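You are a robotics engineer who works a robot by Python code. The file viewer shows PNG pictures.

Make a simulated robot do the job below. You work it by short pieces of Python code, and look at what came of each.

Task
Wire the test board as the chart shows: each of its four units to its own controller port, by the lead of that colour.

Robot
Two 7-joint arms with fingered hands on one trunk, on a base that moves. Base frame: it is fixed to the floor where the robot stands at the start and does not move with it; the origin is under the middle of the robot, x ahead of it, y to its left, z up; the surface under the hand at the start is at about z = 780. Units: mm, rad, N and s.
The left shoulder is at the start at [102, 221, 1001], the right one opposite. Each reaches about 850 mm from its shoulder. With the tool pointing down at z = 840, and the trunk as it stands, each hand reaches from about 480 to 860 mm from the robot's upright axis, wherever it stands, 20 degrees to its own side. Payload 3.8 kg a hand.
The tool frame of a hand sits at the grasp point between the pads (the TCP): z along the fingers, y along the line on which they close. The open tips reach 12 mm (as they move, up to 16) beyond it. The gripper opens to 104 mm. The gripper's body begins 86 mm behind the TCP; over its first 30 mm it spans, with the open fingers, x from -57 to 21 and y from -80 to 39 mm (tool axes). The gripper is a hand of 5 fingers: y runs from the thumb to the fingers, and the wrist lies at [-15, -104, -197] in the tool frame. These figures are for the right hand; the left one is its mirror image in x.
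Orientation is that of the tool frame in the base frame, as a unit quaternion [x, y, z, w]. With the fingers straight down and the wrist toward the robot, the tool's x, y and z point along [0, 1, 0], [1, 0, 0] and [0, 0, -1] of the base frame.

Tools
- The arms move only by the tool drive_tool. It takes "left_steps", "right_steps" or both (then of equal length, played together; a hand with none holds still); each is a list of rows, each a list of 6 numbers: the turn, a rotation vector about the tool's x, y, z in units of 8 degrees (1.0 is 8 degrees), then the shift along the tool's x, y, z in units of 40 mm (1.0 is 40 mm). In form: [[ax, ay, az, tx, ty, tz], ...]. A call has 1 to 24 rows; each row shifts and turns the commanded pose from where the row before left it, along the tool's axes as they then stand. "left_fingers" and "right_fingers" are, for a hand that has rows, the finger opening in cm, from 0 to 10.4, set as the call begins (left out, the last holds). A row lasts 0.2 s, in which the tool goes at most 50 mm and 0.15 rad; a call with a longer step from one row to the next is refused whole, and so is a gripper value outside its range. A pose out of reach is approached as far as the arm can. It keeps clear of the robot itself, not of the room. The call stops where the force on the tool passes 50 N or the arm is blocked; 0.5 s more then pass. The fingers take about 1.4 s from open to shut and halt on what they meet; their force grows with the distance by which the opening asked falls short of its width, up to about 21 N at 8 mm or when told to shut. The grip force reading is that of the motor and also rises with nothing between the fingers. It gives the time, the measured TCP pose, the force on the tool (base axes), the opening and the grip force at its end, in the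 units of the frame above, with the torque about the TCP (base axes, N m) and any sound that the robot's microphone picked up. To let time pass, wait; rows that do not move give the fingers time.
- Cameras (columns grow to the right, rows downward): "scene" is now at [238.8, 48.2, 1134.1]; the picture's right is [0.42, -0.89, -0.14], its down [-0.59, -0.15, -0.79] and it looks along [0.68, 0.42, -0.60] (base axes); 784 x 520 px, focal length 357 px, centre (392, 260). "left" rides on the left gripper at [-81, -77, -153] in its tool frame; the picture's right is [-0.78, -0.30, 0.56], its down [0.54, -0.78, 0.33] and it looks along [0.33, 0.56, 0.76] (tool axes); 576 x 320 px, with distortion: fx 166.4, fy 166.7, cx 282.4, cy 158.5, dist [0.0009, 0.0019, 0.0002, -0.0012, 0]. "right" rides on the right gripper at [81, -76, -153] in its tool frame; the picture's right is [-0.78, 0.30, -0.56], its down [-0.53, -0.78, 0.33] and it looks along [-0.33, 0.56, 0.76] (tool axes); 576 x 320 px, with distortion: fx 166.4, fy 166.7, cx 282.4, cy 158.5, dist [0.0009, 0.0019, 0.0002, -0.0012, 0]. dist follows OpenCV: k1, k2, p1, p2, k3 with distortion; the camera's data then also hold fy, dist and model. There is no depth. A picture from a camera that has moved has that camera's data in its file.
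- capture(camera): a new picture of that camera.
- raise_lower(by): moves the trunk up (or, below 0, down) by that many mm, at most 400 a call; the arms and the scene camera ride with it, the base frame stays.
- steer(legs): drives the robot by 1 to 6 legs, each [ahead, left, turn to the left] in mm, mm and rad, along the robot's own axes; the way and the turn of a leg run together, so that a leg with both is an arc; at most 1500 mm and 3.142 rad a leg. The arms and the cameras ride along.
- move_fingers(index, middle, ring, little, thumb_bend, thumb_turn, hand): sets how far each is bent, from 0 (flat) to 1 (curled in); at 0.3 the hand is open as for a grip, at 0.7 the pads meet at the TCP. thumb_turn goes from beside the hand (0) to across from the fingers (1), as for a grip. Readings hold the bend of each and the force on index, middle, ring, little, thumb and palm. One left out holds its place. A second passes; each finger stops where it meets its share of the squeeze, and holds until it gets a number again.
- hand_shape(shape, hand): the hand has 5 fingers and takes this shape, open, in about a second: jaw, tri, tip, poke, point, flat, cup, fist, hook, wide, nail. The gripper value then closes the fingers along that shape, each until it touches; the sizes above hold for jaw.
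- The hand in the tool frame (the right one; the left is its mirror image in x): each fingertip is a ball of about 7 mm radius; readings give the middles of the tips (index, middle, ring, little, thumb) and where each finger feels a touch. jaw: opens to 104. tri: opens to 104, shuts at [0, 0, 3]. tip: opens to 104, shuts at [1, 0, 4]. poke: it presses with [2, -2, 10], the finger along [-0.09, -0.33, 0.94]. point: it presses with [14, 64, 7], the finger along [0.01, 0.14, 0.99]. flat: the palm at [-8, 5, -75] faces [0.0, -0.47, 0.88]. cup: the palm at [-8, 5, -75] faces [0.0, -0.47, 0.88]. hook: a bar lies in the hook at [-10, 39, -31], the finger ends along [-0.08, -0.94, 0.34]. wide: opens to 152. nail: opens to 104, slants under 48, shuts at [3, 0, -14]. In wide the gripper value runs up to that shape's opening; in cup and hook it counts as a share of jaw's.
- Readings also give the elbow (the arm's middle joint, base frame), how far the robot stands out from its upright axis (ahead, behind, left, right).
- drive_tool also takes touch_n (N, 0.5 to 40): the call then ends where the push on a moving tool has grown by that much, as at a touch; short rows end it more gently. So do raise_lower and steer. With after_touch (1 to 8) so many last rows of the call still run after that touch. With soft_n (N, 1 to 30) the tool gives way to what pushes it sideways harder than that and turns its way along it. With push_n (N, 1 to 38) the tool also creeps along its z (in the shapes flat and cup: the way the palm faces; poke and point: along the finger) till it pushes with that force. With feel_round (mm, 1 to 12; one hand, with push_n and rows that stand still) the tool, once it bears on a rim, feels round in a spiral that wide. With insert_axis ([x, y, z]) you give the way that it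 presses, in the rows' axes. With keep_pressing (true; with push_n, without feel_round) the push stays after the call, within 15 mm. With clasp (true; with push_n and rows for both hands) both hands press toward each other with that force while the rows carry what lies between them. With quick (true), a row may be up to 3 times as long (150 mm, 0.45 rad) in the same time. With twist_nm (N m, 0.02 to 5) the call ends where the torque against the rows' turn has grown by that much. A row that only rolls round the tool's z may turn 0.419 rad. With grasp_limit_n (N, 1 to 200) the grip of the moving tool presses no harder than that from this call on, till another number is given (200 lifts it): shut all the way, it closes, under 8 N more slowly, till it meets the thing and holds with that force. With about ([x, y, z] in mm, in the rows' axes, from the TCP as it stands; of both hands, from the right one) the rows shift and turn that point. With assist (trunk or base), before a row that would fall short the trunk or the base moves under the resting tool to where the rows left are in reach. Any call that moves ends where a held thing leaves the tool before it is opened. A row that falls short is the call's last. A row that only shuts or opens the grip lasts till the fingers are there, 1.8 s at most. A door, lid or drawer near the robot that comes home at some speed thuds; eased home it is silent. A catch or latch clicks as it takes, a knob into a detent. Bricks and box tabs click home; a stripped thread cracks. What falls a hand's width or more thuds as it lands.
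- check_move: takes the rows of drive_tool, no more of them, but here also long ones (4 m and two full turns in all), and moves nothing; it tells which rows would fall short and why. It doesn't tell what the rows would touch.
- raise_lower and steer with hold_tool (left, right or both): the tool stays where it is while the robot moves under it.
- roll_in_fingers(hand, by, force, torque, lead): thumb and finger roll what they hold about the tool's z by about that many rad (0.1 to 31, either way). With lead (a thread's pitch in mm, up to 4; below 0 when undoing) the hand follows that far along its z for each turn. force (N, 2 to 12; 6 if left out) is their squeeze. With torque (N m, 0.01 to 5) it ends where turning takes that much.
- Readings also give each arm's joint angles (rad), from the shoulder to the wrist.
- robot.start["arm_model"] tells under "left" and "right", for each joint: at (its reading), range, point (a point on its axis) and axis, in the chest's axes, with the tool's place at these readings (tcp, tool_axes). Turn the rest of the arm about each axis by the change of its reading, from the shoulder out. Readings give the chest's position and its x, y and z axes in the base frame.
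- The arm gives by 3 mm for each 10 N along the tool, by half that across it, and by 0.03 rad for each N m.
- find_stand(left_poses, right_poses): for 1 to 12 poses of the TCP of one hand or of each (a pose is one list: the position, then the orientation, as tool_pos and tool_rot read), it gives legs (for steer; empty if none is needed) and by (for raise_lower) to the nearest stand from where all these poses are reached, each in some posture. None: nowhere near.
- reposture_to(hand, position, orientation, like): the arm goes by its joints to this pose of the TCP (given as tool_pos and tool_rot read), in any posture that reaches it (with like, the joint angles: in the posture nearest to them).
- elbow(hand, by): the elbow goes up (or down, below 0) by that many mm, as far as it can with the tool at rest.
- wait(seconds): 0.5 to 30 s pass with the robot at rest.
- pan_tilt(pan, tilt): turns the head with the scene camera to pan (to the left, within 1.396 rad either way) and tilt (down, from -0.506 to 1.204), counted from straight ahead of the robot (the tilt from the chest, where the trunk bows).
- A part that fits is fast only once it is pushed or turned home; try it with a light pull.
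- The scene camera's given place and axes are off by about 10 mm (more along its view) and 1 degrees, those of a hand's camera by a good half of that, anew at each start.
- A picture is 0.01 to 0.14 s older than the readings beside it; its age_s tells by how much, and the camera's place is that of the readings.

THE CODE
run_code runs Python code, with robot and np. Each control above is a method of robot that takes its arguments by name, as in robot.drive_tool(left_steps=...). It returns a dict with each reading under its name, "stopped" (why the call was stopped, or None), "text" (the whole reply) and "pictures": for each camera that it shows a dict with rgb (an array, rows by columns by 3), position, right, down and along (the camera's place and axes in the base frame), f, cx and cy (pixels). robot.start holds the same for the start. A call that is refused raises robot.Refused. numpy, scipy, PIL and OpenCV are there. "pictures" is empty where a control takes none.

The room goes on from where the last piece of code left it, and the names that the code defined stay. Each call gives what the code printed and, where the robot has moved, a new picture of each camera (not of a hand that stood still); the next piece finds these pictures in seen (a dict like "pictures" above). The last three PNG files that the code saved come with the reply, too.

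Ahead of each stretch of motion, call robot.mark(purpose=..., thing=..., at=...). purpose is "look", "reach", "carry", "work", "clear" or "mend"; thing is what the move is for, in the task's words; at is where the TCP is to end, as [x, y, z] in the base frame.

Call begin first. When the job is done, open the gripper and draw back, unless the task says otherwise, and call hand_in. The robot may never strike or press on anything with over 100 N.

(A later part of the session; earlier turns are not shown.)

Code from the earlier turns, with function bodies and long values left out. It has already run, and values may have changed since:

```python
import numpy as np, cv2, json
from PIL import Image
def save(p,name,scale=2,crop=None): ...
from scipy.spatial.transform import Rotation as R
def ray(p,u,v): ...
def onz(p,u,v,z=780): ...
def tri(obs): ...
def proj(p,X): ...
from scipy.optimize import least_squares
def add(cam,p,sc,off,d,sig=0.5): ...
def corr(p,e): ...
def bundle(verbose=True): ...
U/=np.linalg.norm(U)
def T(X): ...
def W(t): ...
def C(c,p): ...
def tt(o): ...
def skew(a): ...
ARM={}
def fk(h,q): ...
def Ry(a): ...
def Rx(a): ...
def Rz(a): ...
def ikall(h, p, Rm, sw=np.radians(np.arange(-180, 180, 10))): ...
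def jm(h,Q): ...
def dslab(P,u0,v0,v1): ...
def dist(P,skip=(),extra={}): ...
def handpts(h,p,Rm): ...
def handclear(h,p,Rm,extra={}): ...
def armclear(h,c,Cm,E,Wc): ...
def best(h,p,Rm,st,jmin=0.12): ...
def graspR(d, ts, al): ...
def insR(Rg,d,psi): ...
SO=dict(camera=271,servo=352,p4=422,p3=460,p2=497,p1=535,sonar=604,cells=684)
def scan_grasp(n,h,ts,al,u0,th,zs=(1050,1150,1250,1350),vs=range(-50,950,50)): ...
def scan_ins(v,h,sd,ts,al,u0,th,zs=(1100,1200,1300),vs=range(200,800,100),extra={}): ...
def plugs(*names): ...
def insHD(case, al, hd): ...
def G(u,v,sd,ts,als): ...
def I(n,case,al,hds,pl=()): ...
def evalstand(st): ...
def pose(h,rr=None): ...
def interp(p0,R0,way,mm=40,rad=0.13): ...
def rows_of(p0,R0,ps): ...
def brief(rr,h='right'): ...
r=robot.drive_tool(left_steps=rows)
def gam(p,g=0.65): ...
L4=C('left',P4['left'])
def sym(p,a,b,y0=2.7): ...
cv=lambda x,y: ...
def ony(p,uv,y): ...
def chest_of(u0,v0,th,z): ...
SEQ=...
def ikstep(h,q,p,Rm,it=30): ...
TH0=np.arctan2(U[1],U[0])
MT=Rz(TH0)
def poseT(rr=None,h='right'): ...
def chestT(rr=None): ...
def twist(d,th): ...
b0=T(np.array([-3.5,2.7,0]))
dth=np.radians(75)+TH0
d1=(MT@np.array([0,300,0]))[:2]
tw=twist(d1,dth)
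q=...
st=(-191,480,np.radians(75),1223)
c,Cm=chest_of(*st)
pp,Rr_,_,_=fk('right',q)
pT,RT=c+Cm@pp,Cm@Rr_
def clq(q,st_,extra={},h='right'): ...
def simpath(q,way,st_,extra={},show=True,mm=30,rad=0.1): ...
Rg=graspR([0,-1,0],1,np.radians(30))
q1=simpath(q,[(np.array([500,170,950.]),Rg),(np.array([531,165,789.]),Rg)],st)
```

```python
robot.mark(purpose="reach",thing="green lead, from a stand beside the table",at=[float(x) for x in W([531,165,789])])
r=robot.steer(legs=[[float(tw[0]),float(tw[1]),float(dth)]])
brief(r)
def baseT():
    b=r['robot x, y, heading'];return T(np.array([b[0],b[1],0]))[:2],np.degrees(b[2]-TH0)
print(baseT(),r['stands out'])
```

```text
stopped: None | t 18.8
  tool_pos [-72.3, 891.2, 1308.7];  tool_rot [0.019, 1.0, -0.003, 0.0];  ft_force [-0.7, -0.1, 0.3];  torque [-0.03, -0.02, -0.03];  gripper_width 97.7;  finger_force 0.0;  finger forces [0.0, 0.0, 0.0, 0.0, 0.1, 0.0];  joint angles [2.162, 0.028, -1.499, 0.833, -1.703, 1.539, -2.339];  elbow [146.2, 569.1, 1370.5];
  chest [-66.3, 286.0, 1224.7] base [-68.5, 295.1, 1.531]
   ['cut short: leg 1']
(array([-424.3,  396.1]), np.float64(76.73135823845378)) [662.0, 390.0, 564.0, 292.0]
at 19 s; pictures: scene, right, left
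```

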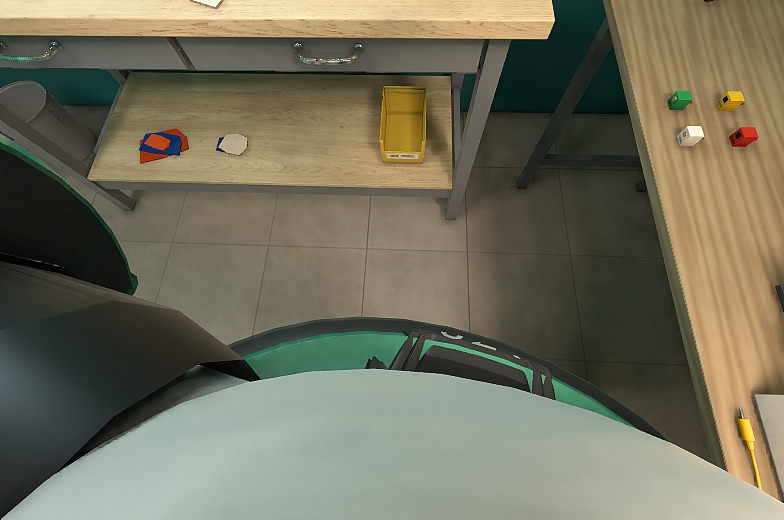

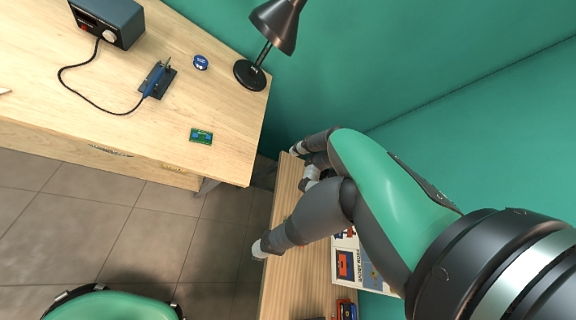

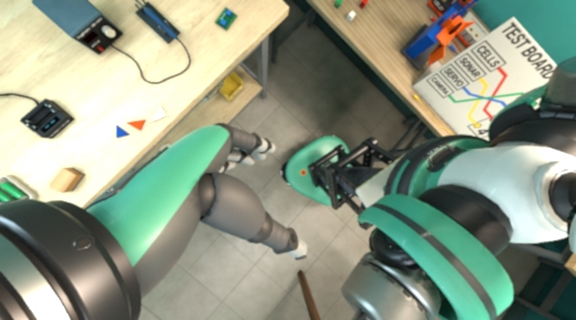

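```python
print(r['text'])
P5=dict(seen);S5,R5,L5=[C(c,P5[c]) for c in('scene','right','left')]
print('bench corner',tt([(S5,553,12),(R5,248,187),(L5,290,9)]))
print('bench leg foot',T(onz(S5,452,219,0)),'shelf',tt([(S5,450,189),(L5,261,88)]))
print('table leg foot',T(onz(S5,522,189,0)))
print('brown leg',[T(onz(L5,301,271,z)) for z in(0,100)], [T(onz(L4,1355/3,392/3,z)) for z in(0,100,782)])
print('lamp base',T(onz(R5,250,75,900)),T(onz(R5,250,75,800)))
print('yellow L',T(onz(S5,746,431,788)),'chart BL',T(onz(S5,754,395,782)),'edge',T(onz(S5,726,465,782)),T(onz(S5,610,0,782)))
save(gam(P5['left']),'l.png',6,(250,60,500,320))
```

```text
time_s: 18.8
left_tool_pos: [-394.8, 580.3, 1309.7]
left_tool_rot: [0.069, 0.92, -0.325, 0.206]
left_ft_force: [0.0, -0.4, -0.2]
left_torque: [-0.04, 0.01, 0.01]
left_gripper_width: 103.7
left_finger_force: 0.0
left_shape: jaw
left_bend: [0.3, 0.3, 0.3, 0.3, 0.3, 0.97]
left_finger forces: [0.0, 0.0, 0.0, 0.0, 0.1, 0.1]
left_fingertips: [[-5.2, 57.9, 3.3], [11.0, 59.3, 3.2], [28.2, 60.2, 0.2], [43.4, 57.2, -18.8], [0.4, -58.9, 3.1]]
left_joint angles: [0.272, 1.873, 0.405, 1.688, 2.461, -1.962, 0.522]
left_elbow: [-560.4, 350.3, 1324.2]
right_tool_pos: [-72.3, 891.2, 1308.7]
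right_tool_rot: [0.019, 1.0, -0.003, 0.0]
right_ft_force: [-0.7, -0.1, 0.3]
right_torque: [-0.03, -0.02, -0.03]
right_gripper_width: 97.7
right_finger_force: 0.0
right_shape: tip
right_bend: [0.31, 0.93, 0.95, 0.96, 0.3, 0.97]
right_finger forces: [0.0, 0.0, 0.0, 0.0, 0.1, 0.0]
right_fingertips: [[0.4, 57.9, 2.2], [-8.9, -3.4, -46.6], [-25.2, -6.4, -55.2], [-37.3, -9.1, -62.2], [-0.7, -59.3, 1.8]]
right_joint angles: [2.162, 0.028, -1.499, 0.833, -1.703, 1.539, -2.339]
right_elbow: [146.2, 569.1, 1370.5]
trunk travel left (down, up): [-296.0, 161.0]
robot x, y, heading: [-68.5, 295.1, 1.531]
stands out: [662.0, 390.0, 564.0, 292.0]
chest position: [-66.3, 286.0, 1224.7]
chest axes: [[0.0401, 0.9968, -0.0697], [-0.9992, 0.0402, -0.0006], [0.0022, 0.0696, 0.9976]]
head pan, tilt: [0.3, 1.152]
cut short: leg 1
bench corner (array([-200.2, 1093.1,  899.3]), [2.5, 4.0, 4.6])
bench leg foot [-249.4 1169.5   -0. ] shelf (array([-283. , 1177. ,  217.9]), [2.6, 2.6])
table leg foot [  45.6 1322.4    0. ]
brown leg [array([-1158. ,  -141.2,     0. ]), array([-1125.8,   -80. ,   100. ])] [array([-1150.3, -1222.7,     0. ]), array([-1076.3, -1116.2,   100. ]), array([-571.8, -390.1,  782. ])]
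lamp base [-305.9 1611.9  900. ] [-287.8 1733.3  800. ]
yellow L [ 26.3 464.6 788. ] chart BL [ 55.2 510.4 782. ] edge [ -5.4 422.4 782. ] [ -12.  1306.7  782. ]
at 19 s; pictures: l.png
```

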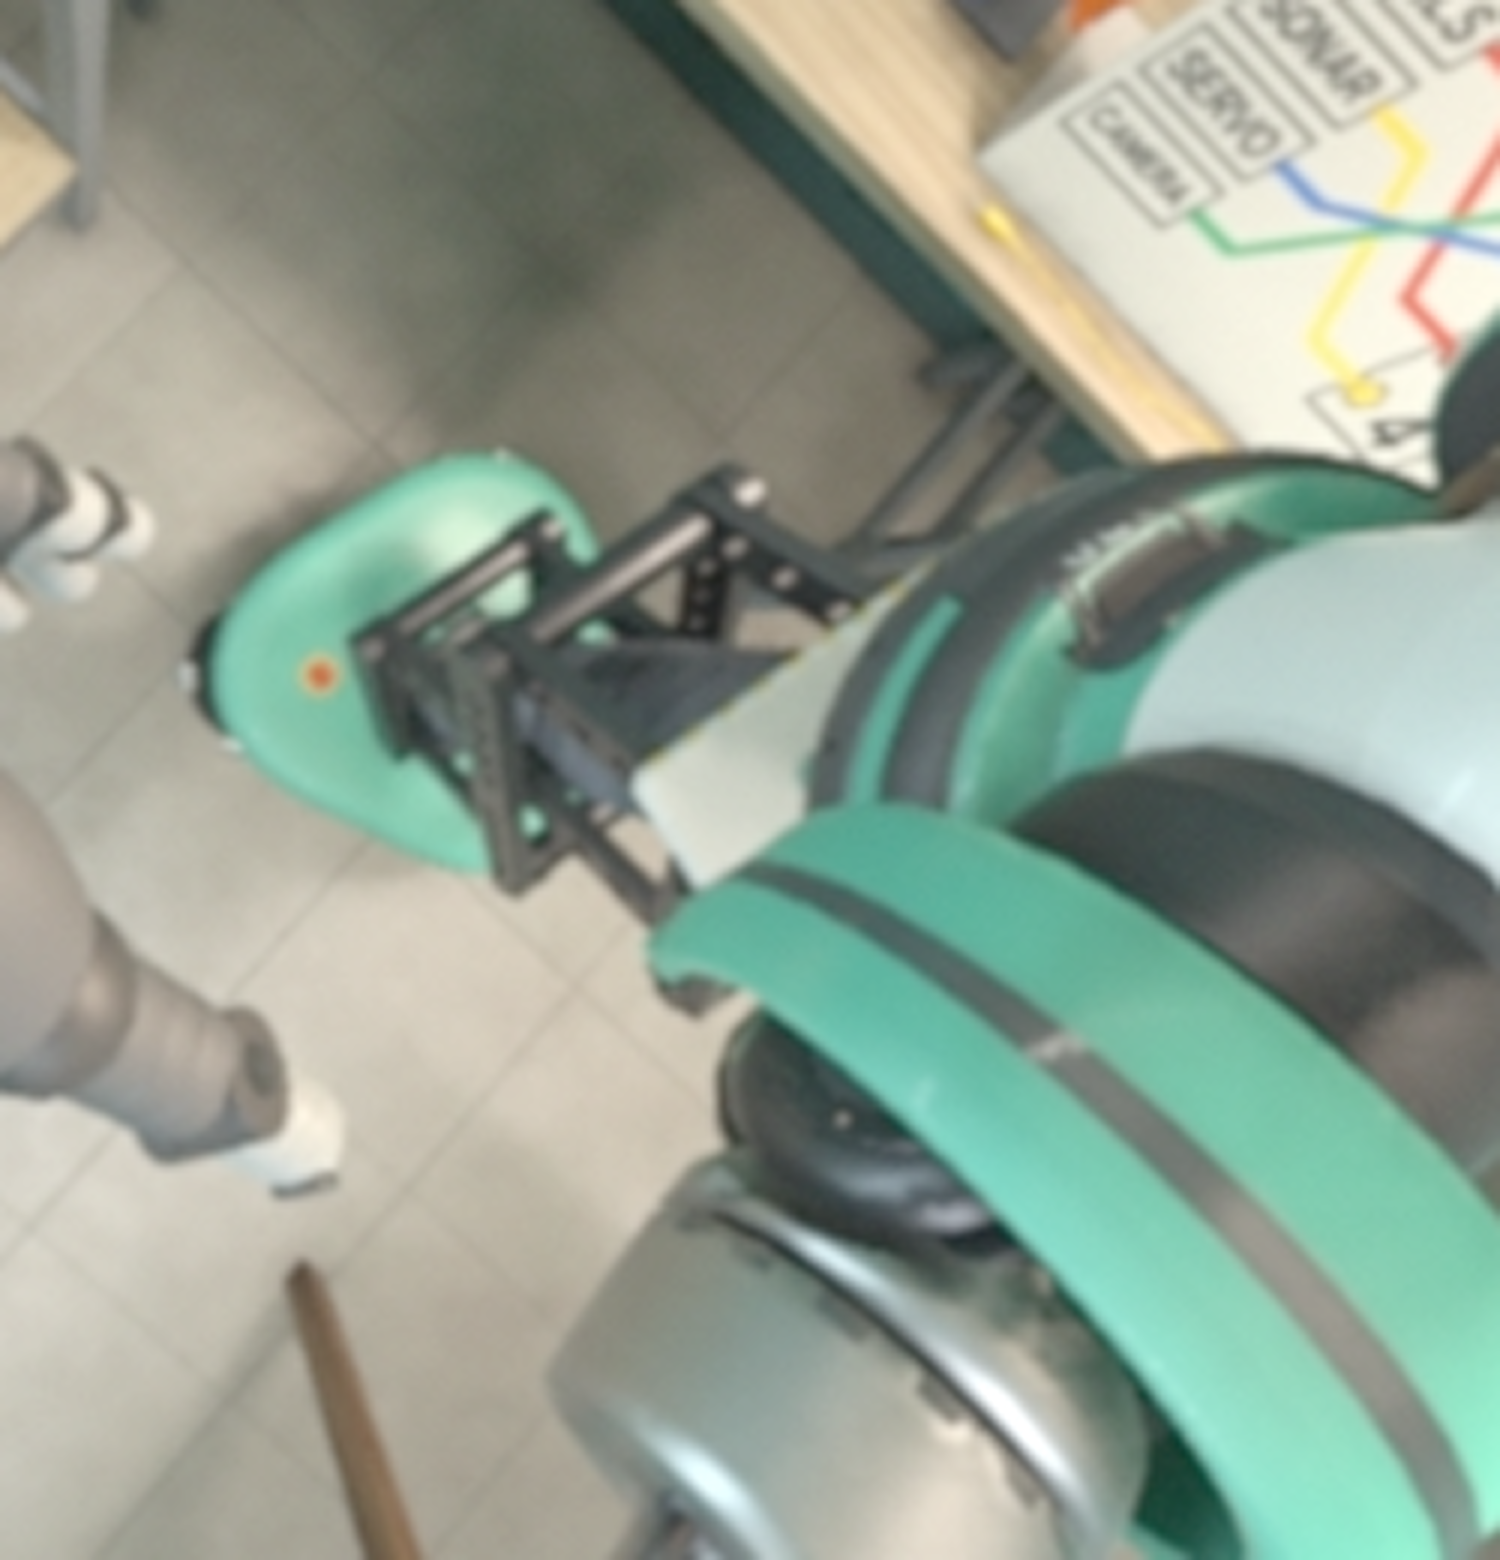

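```python
bp,bt=baseT();d=np.array([-196,475])-bp;dl=Rz(-np.radians(bt))[:2,:2]@d;print(dl)
r=robot.steer(legs=[[float(dl[0]),float(dl[1]),0.0]])
brief(r);print(baseT(),r['stands out'])
if r['stopped'] is None:
    r=robot.pan_tilt(pan=-1.2,tilt=0.55)
```

```text
[ 129.2 -204. ]
stopped: stopped in leg 1: the robot was blocked (the scanner: something stands in the base's way); the commanded pose is now the measured one | t 27.1
  tool_pos [123.1, 1002.5, 1309.4];  tool_rot [0.021, 1.0, -0.003, -0.002];  ft_force [0.4, -0.2, 0.1];  torque [-0.01, 0.0, -0.02];  gripper_width 97.7;  finger_force 0.0;  finger forces [0.1, 0.0, 0.0, 0.0, 0.1, 0.0];  joint angles [2.162, 0.028, -1.499, 0.833, -1.703, 1.539, -2.339];  elbow [342.2, 680.1, 1369.6];
  chest [127.4, 396.6, 1224.1] base [131.3, 406.9, 1.531]
   ['stops so far: 1', "stopped in leg 1: the robot was blocked (the scanner: something stands in the base's way); the commanded pose is now the measured one"]
(array([-206.8,  467.7]), np.float64(76.73135823845378)) [661.0, 365.0, 564.0, 343.0]
at 27 s; pictures: scene, right, left
```

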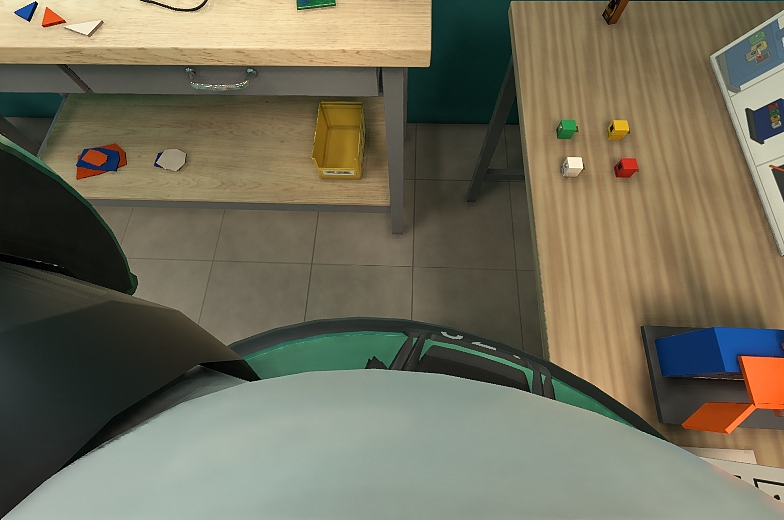

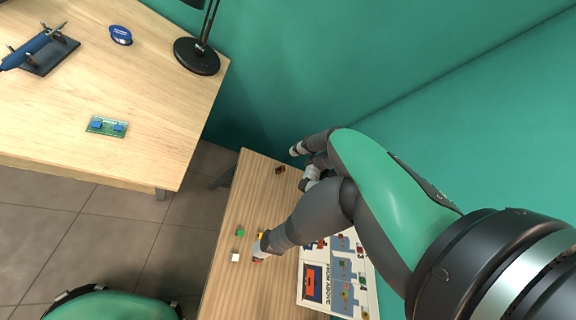

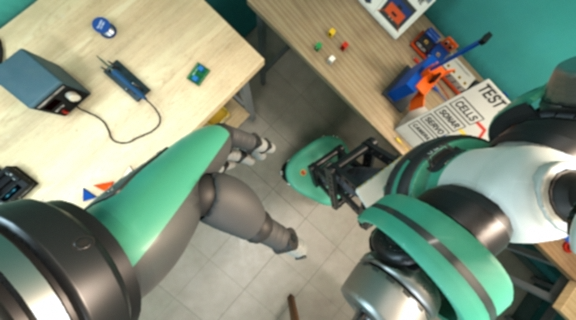

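```python
P6=dict(seen);ST=chestT();print(ST[0],'shoulder',ST[0]+ST[1]@[39.7,-221,0])
def sols(p,Rm,cmin=20,jmin=0.15,st_=None):
    c,Cm=st_ or ST;Q,E,Wc=ikall('right',Cm.T@(p-c),Cm.T@Rm,np.radians(np.arange(-180,180,4)))
    if not len(Q): return Q,np.zeros(0),E
    cl,Ew=armclear('right',c,Cm,E,Wc);ok=(jm('right',Q)>jmin)&(cl>cmin)&(Q[:,3]>0.4)
    return Q[ok],cl[ok],Ew[ok]
def showsols(n,p,Rm,cmin=20,k=3):
    Q,cl,E=sols(p,Rm,cmin);print(n,len(Q))
    for sgn in(1,-1):
        m=np.where(Q[:,5]*sgn>0)[0]
        if len(m):
            sc=np.minimum(cl[m],70)/70+np.minimum(jm('right',Q[m]),.5)/.5;i=m[sc.argmax()]
            print('    ',Q[i].round(2).tolist(),'cl %.0f'%cl[i],'E',E[i],len(m))
showsols('G_gR',np.array([531,165,789.]),Rg)
for hd in(-70,-90,-110,-130,-150,170,150,130,110):
    showsols(f'I_cam {hd}',np.array([434,271,840.]),insHD(1,30,hd))
q=np.array(r['right_joint angles'])
q1=simpath(q,[(np.array([330,720,1260.]),Rz(0.6)@graspR([0,-1,0],1,0.1)),(np.array([470,430,1060.]),graspR([0,-1,0],1,0.2)),(np.array([515,180,900.]),Rg),(np.array([531,165,789.]),Rg)],ST)
```

```text
[-212.6  458.4 1224.1] shoulder [  11.6  445.5 1221.4]
G_gR 17
     [1.66, 2.31, -2.4, 1.34, -2.65, 0.6, -1.98] cl 45 E [ 192.2  215.4 1196.1] 4
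     [0.37, 1.77, -2.07, 1.34, 0.14, -0.35, 2.56] cl 60 E [ 289.6  355.1 1248.1] 13
I_cam -70 0
I_cam -90 26
     [2.11, 1.8, 2.05, 1.1, 1.94, 1.64, 1.77] cl 35 E [ 264.5  306.5 1167.6] 13
     [2.11, 1.8, 2.05, 1.1, -1.2, -1.64, -1.38] cl 35 E [ 264.5  306.5 1167.6] 13
I_cam -110 8
     [2.13, 1.65, 2.01, 1.47, 2.28, 1.61, 1.72] cl 21 E [ 283.4  340.3 1186.3] 4
     [2.13, 1.65, 2.01, 1.47, -0.86, -1.61, -1.42] cl 21 E [ 283.4  340.3 1186.3] 4
I_cam -130 0
I_cam -150 0
I_cam 170 26
     [-0.61, 1.84, -0.94, 1.95, -2.4, 1.23, 1.41] cl 29 E [ 302.7  425.5 1253.3] 13
     [-0.61, 1.84, -0.94, 1.95, 0.74, -1.23, -1.73] cl 29 E [ 302.7  425.5 1253.3] 13
I_cam 150 32
     [-0.55, 1.83, -0.84, 1.79, -1.96, 1.24, 1.21] cl 44 E [ 302.7  423.8 1252.6] 16
     [-0.55, 1.83, -0.84, 1.79, 1.19, -1.24, -1.93] cl 44 E [ 302.7  423.8 1252.6] 16
I_cam 130 22
     [-0.59, 1.76, -0.69, 1.53, -1.6, 1.36, 1.03] cl 41 E [ 303.4  416.5 1235.3] 11
     [-0.59, 1.76, -0.69, 1.53, 1.54, -1.36, -2.11] cl 41 E [ 303.4  416.5 1235.3] 11
I_cam 110 12
     [-0.83, 1.55, -0.22, 1.19, -1.49, 1.65, 0.92] cl 60 E [ 297.4  385.7 1191. ] 6
     [-0.83, 1.55, -0.22, 1.19, 1.65, -1.65, -2.22] cl 60 E [ 297.4  385.7 1191. ] 6
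   -> [ 330.  720. 1260.] q [2.69, 1.5, -1.9, 1.96, -1.9, 1.98, -2.23] elbow [ 300.7  409.7 1258.4] arm 143 (end 143) hand 201 ('tower', 3) err 0.0
   -> [ 470.  430. 1060.] q [2.06, 2.44, -1.59, 2.12, -2.35, 1.68, -2.38] elbow [ 173.1  214.6 1138.6] arm 42 (end 42) hand 82 ('wall', 1) err 53.4
   -> [515. 180. 900.] q [0.76, 2.28, -2.02, 1.67, -2.52, 0.46, -1.55] elbow [ 216.2  274.2 1344.2] arm 46 (end 136) hand 37 ('wall', 1) err 7.8
   -> [531. 165. 789.] q [1.16, 1.98, -2.47, 1.34, -2.73, 0.43, -1.29] elbow [ 255.6  284.  1246.9] arm 60 (end 60) hand 8 ('fcam', 17) err 0.0
at 27 s; pictures: none, as the robot has not moved
```

```python
def jpath(qa,qb,extra={},n=30,show=True):
    c,Cm=ST;mins=[999,(999,)];ps=[]
    for k in np.linspace(0,1,n):
        q=np.array(qa)+(np.array(qb)-qa)*k;a,hc,E=clq(q,ST,extra);mins=[min(mins[0],a),min(mins[1],hc)];ps.append(c+Cm@fk('right',q)[0])
    ps=np.array(ps)
    if show: print('  jpath arm %.0f hand %.0f'%(mins[0],mins[1][0]),mins[1][1:],'tcp',ps[::max(1,n//5)].round(0).tolist())
    return mins,ps
qg=np.array([1.16,1.98,-2.47,1.34,-2.73,0.43,-1.29])
qnow=np.array(r['right_joint angles'])
for W2,RW in[(np.array([450,430,1000.]),graspR([0,-1,0],1,0.35)),(np.array([460,380,980.]),Rg)]:
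    Q,cl,E=sols(W2,RW,30,0.1);d=np.linalg.norm(Q-qg,axis=1)+0.5*np.linalg.norm(Q-qnow,axis=1)
    for i in d.argsort()[:6:2]:
        print(Q[i].round(2).tolist(),round(cl[i]),E[i]);jpath(qnow,Q[i]);simpath(Q[i],[(np.array([520,175,860.]),Rg),(np.array([531,165,789.]),Rg)],ST)
```

```text
[1.3, 2.4, -1.54, 2.19, -2.23, 1.32, -1.93] 146 [ 181.2  215.3 1288. ]
  jpath arm 110 hand 43 ('chart2', 6) tcp [[-102.0, 1052.0, 1309.0], [114.0, 1051.0, 1225.0], [298.0, 956.0, 1113.0], [419.0, 787.0, 1021.0], [465.0, 586.0, 984.0]]
   -> [520. 175. 860.] q [1.4, 2.41, -2.16, 1.57, -2.53, 0.68, -2.05] elbow [ 172.4  201.7 1252.6] arm 82 (end 82) hand 30 ('fcam', 3) err 0.0
   -> [531. 165. 789.] q [1.64, 2.3, -2.41, 1.34, -2.65, 0.6, -1.96] elbow [ 194.6  216.9 1198.8] arm 47 (end 47) hand 8 ('fcam', 17) err 0.0
[1.39, 2.4, -1.57, 2.19, -2.26, 1.37, -1.97] 142 [ 180.2  210.2 1270.6]
  jpath arm 116 hand 47 ('chart2', 6) tcp [[-102.0, 1052.0, 1309.0], [117.0, 1049.0, 1233.0], [304.0, 954.0, 1127.0], [425.0, 786.0, 1036.0], [468.0, 586.0, 993.0]]
   -> [520. 175. 860.] q [1.48, 2.45, -2.15, 1.57, -2.54, 0.71, -2.12] elbow [ 163.3  194.6 1239.6] arm 74 (end 74) hand 30 ('fcam', 3) err 0.0
   -> [531. 165. 789.] q [1.71, 2.34, -2.38, 1.34, -2.65, 0.62, -2.05] elbow [ 185.   210.8 1187.7] arm 38 (end 38) hand 8 ('fcam', 17) err 0.0
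[1.47, 2.4, -1.61, 2.19, -2.29, 1.41, -2.0] 134 [ 179.   206.4 1252.9]
  jpath arm 119 hand 50 ('chart2', 6) tcp [[-102.0, 1052.0, 1309.0], [121.0, 1047.0, 1241.0], [309.0, 951.0, 1142.0], [431.0, 784.0, 1052.0], [472.0, 586.0, 1002.0]]
   -> [520. 175. 860.] q [1.55, 2.48, -2.13, 1.57, -2.55, 0.74, -2.19] elbow [ 154.3  188.8 1225.7] arm 66 (end 66) hand 30 ('fcam', 3) err 0.0
   -> [531. 165. 789.] q [1.77, 2.39, -2.35, 1.34, -2.66, 0.65, -2.13] elbow [ 175.5  206.1 1175.9] arm 29 (end 29) hand 8 ('fcam', 17) err 0.0
[1.18, 2.39, -1.61, 2.14, -2.32, 1.3, -1.94] 136 [ 185.9  224.8 1305.5]
  jpath arm 92 hand 23 ('chart2', 6) tcp [[-102.0, 1052.0, 1309.0], [122.0, 1053.0, 1207.0], [311.0, 950.0, 1078.0], [433.0, 764.0, 979.0], [477.0, 545.0, 948.0]]
   -> [520. 175. 860.] q [1.33, 2.38, -2.17, 1.57, -2.53, 0.64, -1.97] elbow [ 181.4  209.7 1264.4] arm 89 (end 89) hand 30 ('fcam', 3) err 0.0
   -> [531. 165. 789.] q [1.58, 2.25, -2.43, 1.34, -2.64, 0.57, -1.87] elbow [ 204.1  224.1 1208.9] arm 56 (end 56) hand 8 ('fcam', 17) err 0.0
[1.27, 2.39, -1.64, 2.14, -2.34, 1.34, -1.98] 132 [ 183.4  217.4 1289.4]
  jpath arm 98 hand 25 ('chart2', 6) tcp [[-102.0, 1052.0, 1309.0], [126.0, 1051.0, 1216.0], [317.0, 948.0, 1093.0], [440.0, 764.0, 994.0], [481.0, 546.0, 957.0]]
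   -> [520. 175. 860.] q [1.41, 2.41, -2.16, 1.57, -2.53, 0.68, -2.05] elbow [ 172.1  201.4 1252.2] arm 81 (end 81) hand 30 ('fcam', 3) err 0.0
   -> [531. 165. 789.] q [1.65, 2.3, -2.41, 1.34, -2.65, 0.6, -1.96] elbow [ 194.3  216.7 1198.4] arm 47 (end 47) hand 8 ('fcam', 17) err 0.0
[1.36, 2.4, -1.67, 2.14, -2.37, 1.38, -2.02] 127 [ 180.7  211.1 1272.9]
  jpath arm 105 hand 28 ('chart2', 6) tcp [[-102.0, 1052.0, 1309.0], [130.0, 1049.0, 1224.0], [324.0, 946.0, 1108.0], [447.0, 763.0, 1010.0], [485.0, 546.0, 967.0]]
   -> [520. 175. 860.] q [1.48, 2.45, -2.15, 1.57, -2.54, 0.71, -2.12] elbow [ 162.8  194.3 1238.9] arm 73 (end 73) hand 30 ('fcam', 3) err 0.0
   -> [531. 165. 789.] q [1.71, 2.35, -2.38, 1.34, -2.65, 0.62, -2.05] elbow [ 184.5  210.6 1187.1] arm 38 (end 38) hand 8 ('fcam', 17) err 0.0
at 27 s; pictures: none, as the robot has not moved
```

```python
def quatW(Rm): return [float(x) for x in R.from_matrix(MT@Rm).as_quat()]
def posW(p): return [float(x) for x in W(p)]
def repos(p,Rm,q):
    global r,ST
    r=robot.reposture_to(hand='right',position=posW(p),orientation=quatW(Rm),like=[float(x) for x in q]);status()
def status(extra={}):
    global ST
    ST=chestT();p,Rm=poseT();a,hc,E=clq(r['right_joint angles'],ST,extra)
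    print('stop:',r['stopped'],'t',r['time_s'],'tcpT',p,'z-axis',Rm[:,2].round(2).tolist(),'F',(MT.T@r['right_ft_force']),'w',r['right_gripper_width'],'grip',r['right_finger_force'],r['right_finger forces'])
    print('   q',r['right_joint angles'],'elbow',T(np.array(r['right_elbow'])),'armcl %.0f hand %.0f'%(a,hc[0]),hc[1:],'chest',ST[0])
    ex=[l for l in r['text'].split('\n') if not l.startswith(('left_','right_','time_s','trunk travel','robot x','stands out','chest ','head pan','right joints allow','left joints allow'))]
    if ex: print('  ',ex)
W2=np.array([440,440,1075.]);RW=graspR([0,-1,0],1,0.4)
Q,cl,E=sols(W2,RW,30,0.08);i=np.abs(Q[:,0]-0.9).argmin() if False else (np.linalg.norm(Q-[0.9,2.4,-1.4,2.2,-2.1,1.3,-1.8],axis=1)).argmin()
print(Q[i].round(2).tolist(),cl[i],E[i]);m,ps=jpath(qnow,Q[i]);simpath(Q[i],[(np.array([520,175,860.]),Rg),(np.array([531,165,789.]),Rg)],ST)
if min(m[0],m[1][0])>70:
    robot.mark(purpose="reach",thing="green lead",at=posW([531,165,789]))
    repos(W2,RW,Q[i])
    r=robot.pan_tilt(pan=-1.38,tilt=0.55)
```

```text
[1.04, 2.48, -1.21, 2.22, -1.98, 1.36, -1.97] 177.49578786756038 [ 168.2  233.4 1350.6]
  jpath arm 103 hand 65 ('chart2', 1) tcp [[-102.0, 1052.0, 1309.0], [100.0, 1045.0, 1213.0], [277.0, 946.0, 1102.0], [397.0, 775.0, 1029.0], [448.0, 580.0, 1026.0]]
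   -> [520. 175. 860.] q [1.28, 2.35, -2.17, 1.57, -2.53, 0.62, -1.91] elbow [ 188.3  216.5 1272.7] arm 94 (end 94) hand 32 ('wall', 1) err 0.0
   -> [531. 165. 789.] q [1.53, 2.22, -2.45, 1.34, -2.65, 0.55, -1.81] elbow [ 211.4  230.3 1216. ] arm 60 (end 60) hand 8 ('fcam', 17) err 0.0
at 27 s; pictures: none, as the robot has not moved
```

```python
pT,RT=poseT()
for tilt,z1,z2 in[(0.3,1230,1050),(0.5,1230,1050),(0.5,1200,1000),(0.7,1230,1050)]:
    Wa=(np.array([400,760,z1*1.]),Ry(-tilt)@Rz(0.45)@graspR([0,-1,0],1,0.1))
    Wb=(np.array([490,440,z2*1.]),Ry(-tilt*0.6)@graspR([0,-1,0],1,0.35))
    print(tilt,z1,z2);way=[Wa,Wb,(np.array([520,175,860.]),Rg),(np.array([531,165,789.]),Rg)]
    simpath(qnow,way,ST)
def toW(ps): return [(W(p),MT@Rm) for p,Rm in ps]
def mkrows(way,mm=45,rad=0.14):
    p0,R0_=poseT();return rows_of(p0,R0_,interp(p0,R0_,way,mm,rad))
Wa=(np.array([400,760,1230.]),Ry(-0.5)@Rz(0.45)@graspR([0,-1,0],1,0.1));Wb=(np.array([490,440,1050.]),Ry(-0.3)@graspR([0,-1,0],1,0.35))
rows=mkrows([Wa,Wb]);print(len(rows));print(robot.check_move(right_steps=rows))
```

```text
0.3 1230 1050
   -> [ 400.  760. 1230.] q [2.33, 1.48, -1.79, 1.94, -2.32, 1.84, -2.17] elbow [ 302.8  424.6 1252.6] arm 139 (end 139) hand 160 ('wall', 7) err 0.0
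   -> [ 490.  440. 1050.] q [2.17, 2.41, -1.78, 2.16, -2.71, 1.69, -2.36] elbow [ 182.5  231.6 1115.2] arm 17 (end 17) hand 69 ('wall', 1) err 0.0
   -> [520. 175. 860.] q [1.53, 2.47, -2.14, 1.57, -2.55, 0.73, -2.17] elbow [ 156.9  190.4 1229.8] arm 21 (end 68) hand 32 ('wall', 1) err 0.0
   -> [531. 165. 789.] q [1.75, 2.38, -2.36, 1.34, -2.66, 0.64, -2.11] elbow [ 178.2  207.3 1179.4] arm 32 (end 32) hand 8 ('fcam', 17) err 0.0
0.5 1230 1050
   -> [ 400.  760. 1230.] q [2.36, 1.5, -1.89, 2.06, -2.52, 1.84, -2.14] elbow [ 303.   419.8 1246.7] arm 136 (end 136) hand 168 ('wall', 7) err 0.0
   -> [ 490.  440. 1050.] q [2.15, 2.47, -1.83, 2.23, -2.83, 1.63, -2.29] elbow [ 168.8  222.7 1112.4] arm 10 (end 20) hand 75 ('wall', 1) err 0.0
   -> [520. 175. 860.] q [1.44, 2.43, -2.15, 1.57, -2.54, 0.7, -2.09] elbow [ 167.4  197.7 1245.6] arm 25 (end 77) hand 32 ('wall', 1) err 0.0
   -> [531. 165. 789.] q [1.68, 2.32, -2.39, 1.34, -2.65, 0.61, -2.01] elbow [ 189.3  213.4 1192.8] arm 42 (end 42) hand 8 ('fcam', 17) err 0.0
0.5 1200 1000
   -> [ 400.  760. 1200.] q [2.31, 1.53, -1.92, 2.1, -2.56, 1.81, -2.08] elbow [ 303.   413.  1237.3] arm 130 (end 130) hand 168 ('wall', 7) err 0.0
   -> [ 490.  440. 1000.] q [1.93, 2.44, -1.91, 2.21, -2.83, 1.49, -2.04] elbow [ 170.2  207.8 1153.4] arm 29 (end 54) hand 75 ('wall', 1) err 0.0
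   -> [520. 175. 860.] q [1.52, 2.47, -2.14, 1.57, -2.55, 0.73, -2.17] elbow [ 157.4  190.7 1230.6] arm 51 (end 68) hand 27 ('fcam', 3) err 0.0
   -> [531. 165. 789.] q [1.74, 2.37, -2.36, 1.34, -2.66, 0.64, -2.1] elbow [ 178.8  207.6 1180.1] arm 32 (end 32) hand 8 ('fcam', 17) err 0.0
0.7 1230 1050
   -> [ 400.  760. 1230.] q [2.38, 1.52, -2.02, 2.16, -2.75, 1.84, -2.12] elbow [ 303.2  416.5 1240.7] arm 132 (end 132) hand 177 ('wall', 7) err 0.0
   -> [ 490.  440. 1050.] q [1.78, 2.44, -1.76, 2.29, -2.83, 1.51, -1.95] elbow [ 168.7  199.6 1188. ] arm 79 (end 87) hand 80 ('wall', 6) err 0.0
   -> [520. 175. 860.] q [1.36, 2.39, -2.16, 1.57, -2.53, 0.66, -1.99] elbow [ 178.4  206.9 1260.5] arm 85 (end 87) hand 32 ('wall', 1) err 0.0
   -> [531. 165. 789.] q [1.6, 2.27, -2.42, 1.34, -2.64, 0.58, -1.9] elbow [ 200.9  221.5 1205.6] arm 53 (end 53) hand 8 ('fcam', 17) err 0.0
23
{'stopped': None, 'text': 'every row is in reach\nright fingertips at the last pose, as now bent (base frame): [[876.0, 523.0, 1067.0], [803.0, 517.0, 1096.0], [798.0, 504.0, 1107.0], [795.0, 494.0, 1117.0], [766.0, 501.0, 1032.0]]', 'every row is in reach': '', 'right fingertips at the last pose, as now bent (base frame)': [[876.0, 523.0, 1067.0], [803.0, 517.0, 1096.0], [798.0, 504.0, 1107.0], [795.0, 494.0, 1117.0], [766.0, 501.0, 1032.0]], 'pictures': {}}
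at 30 s; pictures: scene
```

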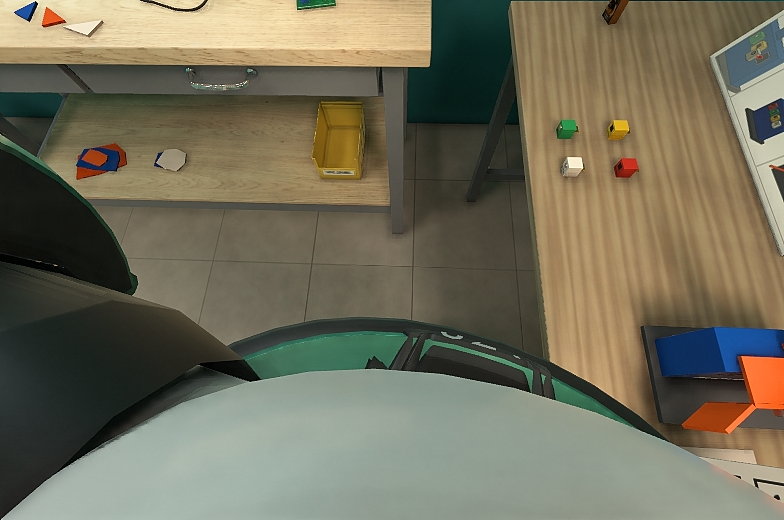

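```python
robot.mark(purpose="reach",thing="green lead",at=posW([531,165,789]))
r=robot.pan_tilt(pan=-1.25,tilt=0.5)
def drive(way,mm=45,rad=0.14,extra={},**kw):
    global r
    rows=mkrows(way,mm,rad);assert len(rows)<=24,len(rows)
    r=robot.drive_tool(right_steps=rows,**kw);status(extra)
    p,Rm=poseT();print('   err',p-way[-1][0],'rot %.3f'%np.linalg.norm(R.from_matrix(Rm.T@way[-1][1]).as_rotvec()))
Wa=(np.array([410,690,1215.]),Ry(-0.2)@Rz(0.4)@graspR([0,-1,0],1,0.1))
simpath(r['right_joint angles'],[Wa],ST)
drive([Wa],right_fingers=2.8)
print(r['right_fingertips'],r['right_bend'])
```

```text
-> [ 410.  690. 1215.] q [2.33, 1.69, -1.68, 2.04, -2.27, 1.9, -2.25] elbow [ 296.6  374.9 1215.5] arm 116 (end 116) hand 147 ('wall', 7) err 0.0
stop: None t 35.9 tcpT [ 408.3  689.9 1216.4] z-axis [0.24, -0.09, -0.97] F [0.8 0.1 0. ] w 27.4 grip 0.0 [0.0, 0.1, 0.0, 0.0, 0.0, 0.0]
   q [2.232, 1.693, -1.578, 2.053, -2.257, 1.895, -2.244] elbow [ 295.5  374.6 1216.6] armcl 115 hand 149 ('wall', 7) chest [-212.5  458.5 1221.9]
   ['stops so far: 1']
   err [-1.7 -0.1  1.4] rot 0.007
[[0.2, 21.0, 4.0], [-9.0, -3.9, -47.4], [-25.3, -7.0, -56.3], [-35.1, -8.5, -61.9], [0.2, -22.3, 3.6]] [0.59, 0.93, 0.95, 0.96, 0.59, 1.0]
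at 36 s; pictures: scene, right
```

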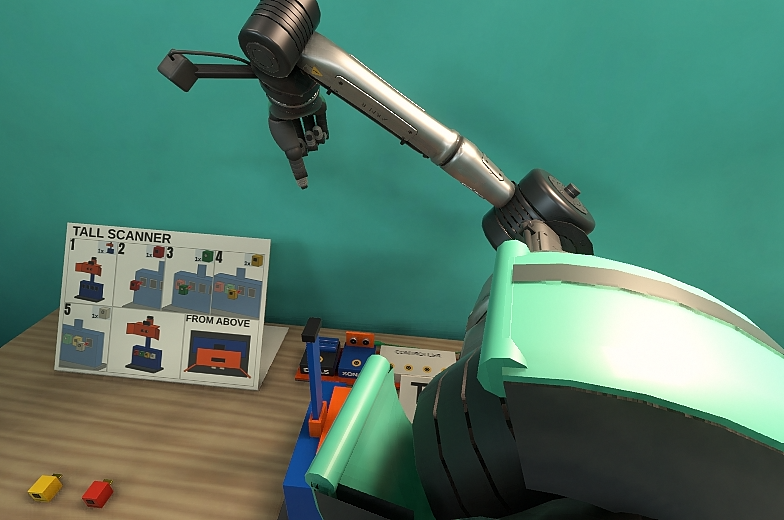

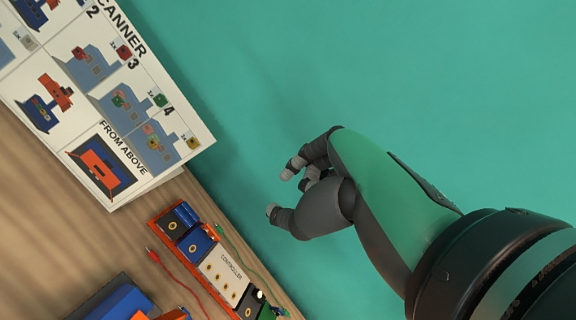

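```python
P7=dict(seen);S7,R7=C('scene',P7['scene']),C('right',P7['right']);r7=r
def overlay(p,crop,sc,sph=(),pts=(),g=0.6,name='o.png',grid=0):
    im=cv2.resize(gam(p,g)[crop[1]:crop[3],crop[0]:crop[2]],None,fx=sc,fy=sc,interpolation=cv2.INTER_CUBIC).copy()
    for X,rad in sph:
        uv=(proj(p,X)-crop[:2])*sc;d=(X-p['position'])@p['along']
        if d>20: cv2.circle(im,tuple(int(x) for x in uv),int(rad*p['f']/d*sc),(255,255,0),1)
    for X in pts:
        uv=(proj(p,X)-crop[:2])*sc;cv2.drawMarker(im,tuple(int(x) for x in uv),(255,0,255),cv2.MARKER_CROSS,12,1)
    Image.fromarray(im).save(name)
p,Rm=pose('right');Ph,rad=handpts('right',p,Rm)
tips=[p+Rm@t for t in r['right_fingertips']]
overlay(S7,(140,0,400,210),6,list(zip(Ph,rad)),tips,name='a.png')
overlay(R7,(240,100,420,260),8,list(zip(Ph[:13],rad[:13])),tips,name='b.png')
overlay(S7,(280,310,470,410),8,[],[W([434,v,819]) for v in SO.values()],g=0.8,name='c.png')
```

```text
at 36 s; pictures: a.png, b.png, c.png
```

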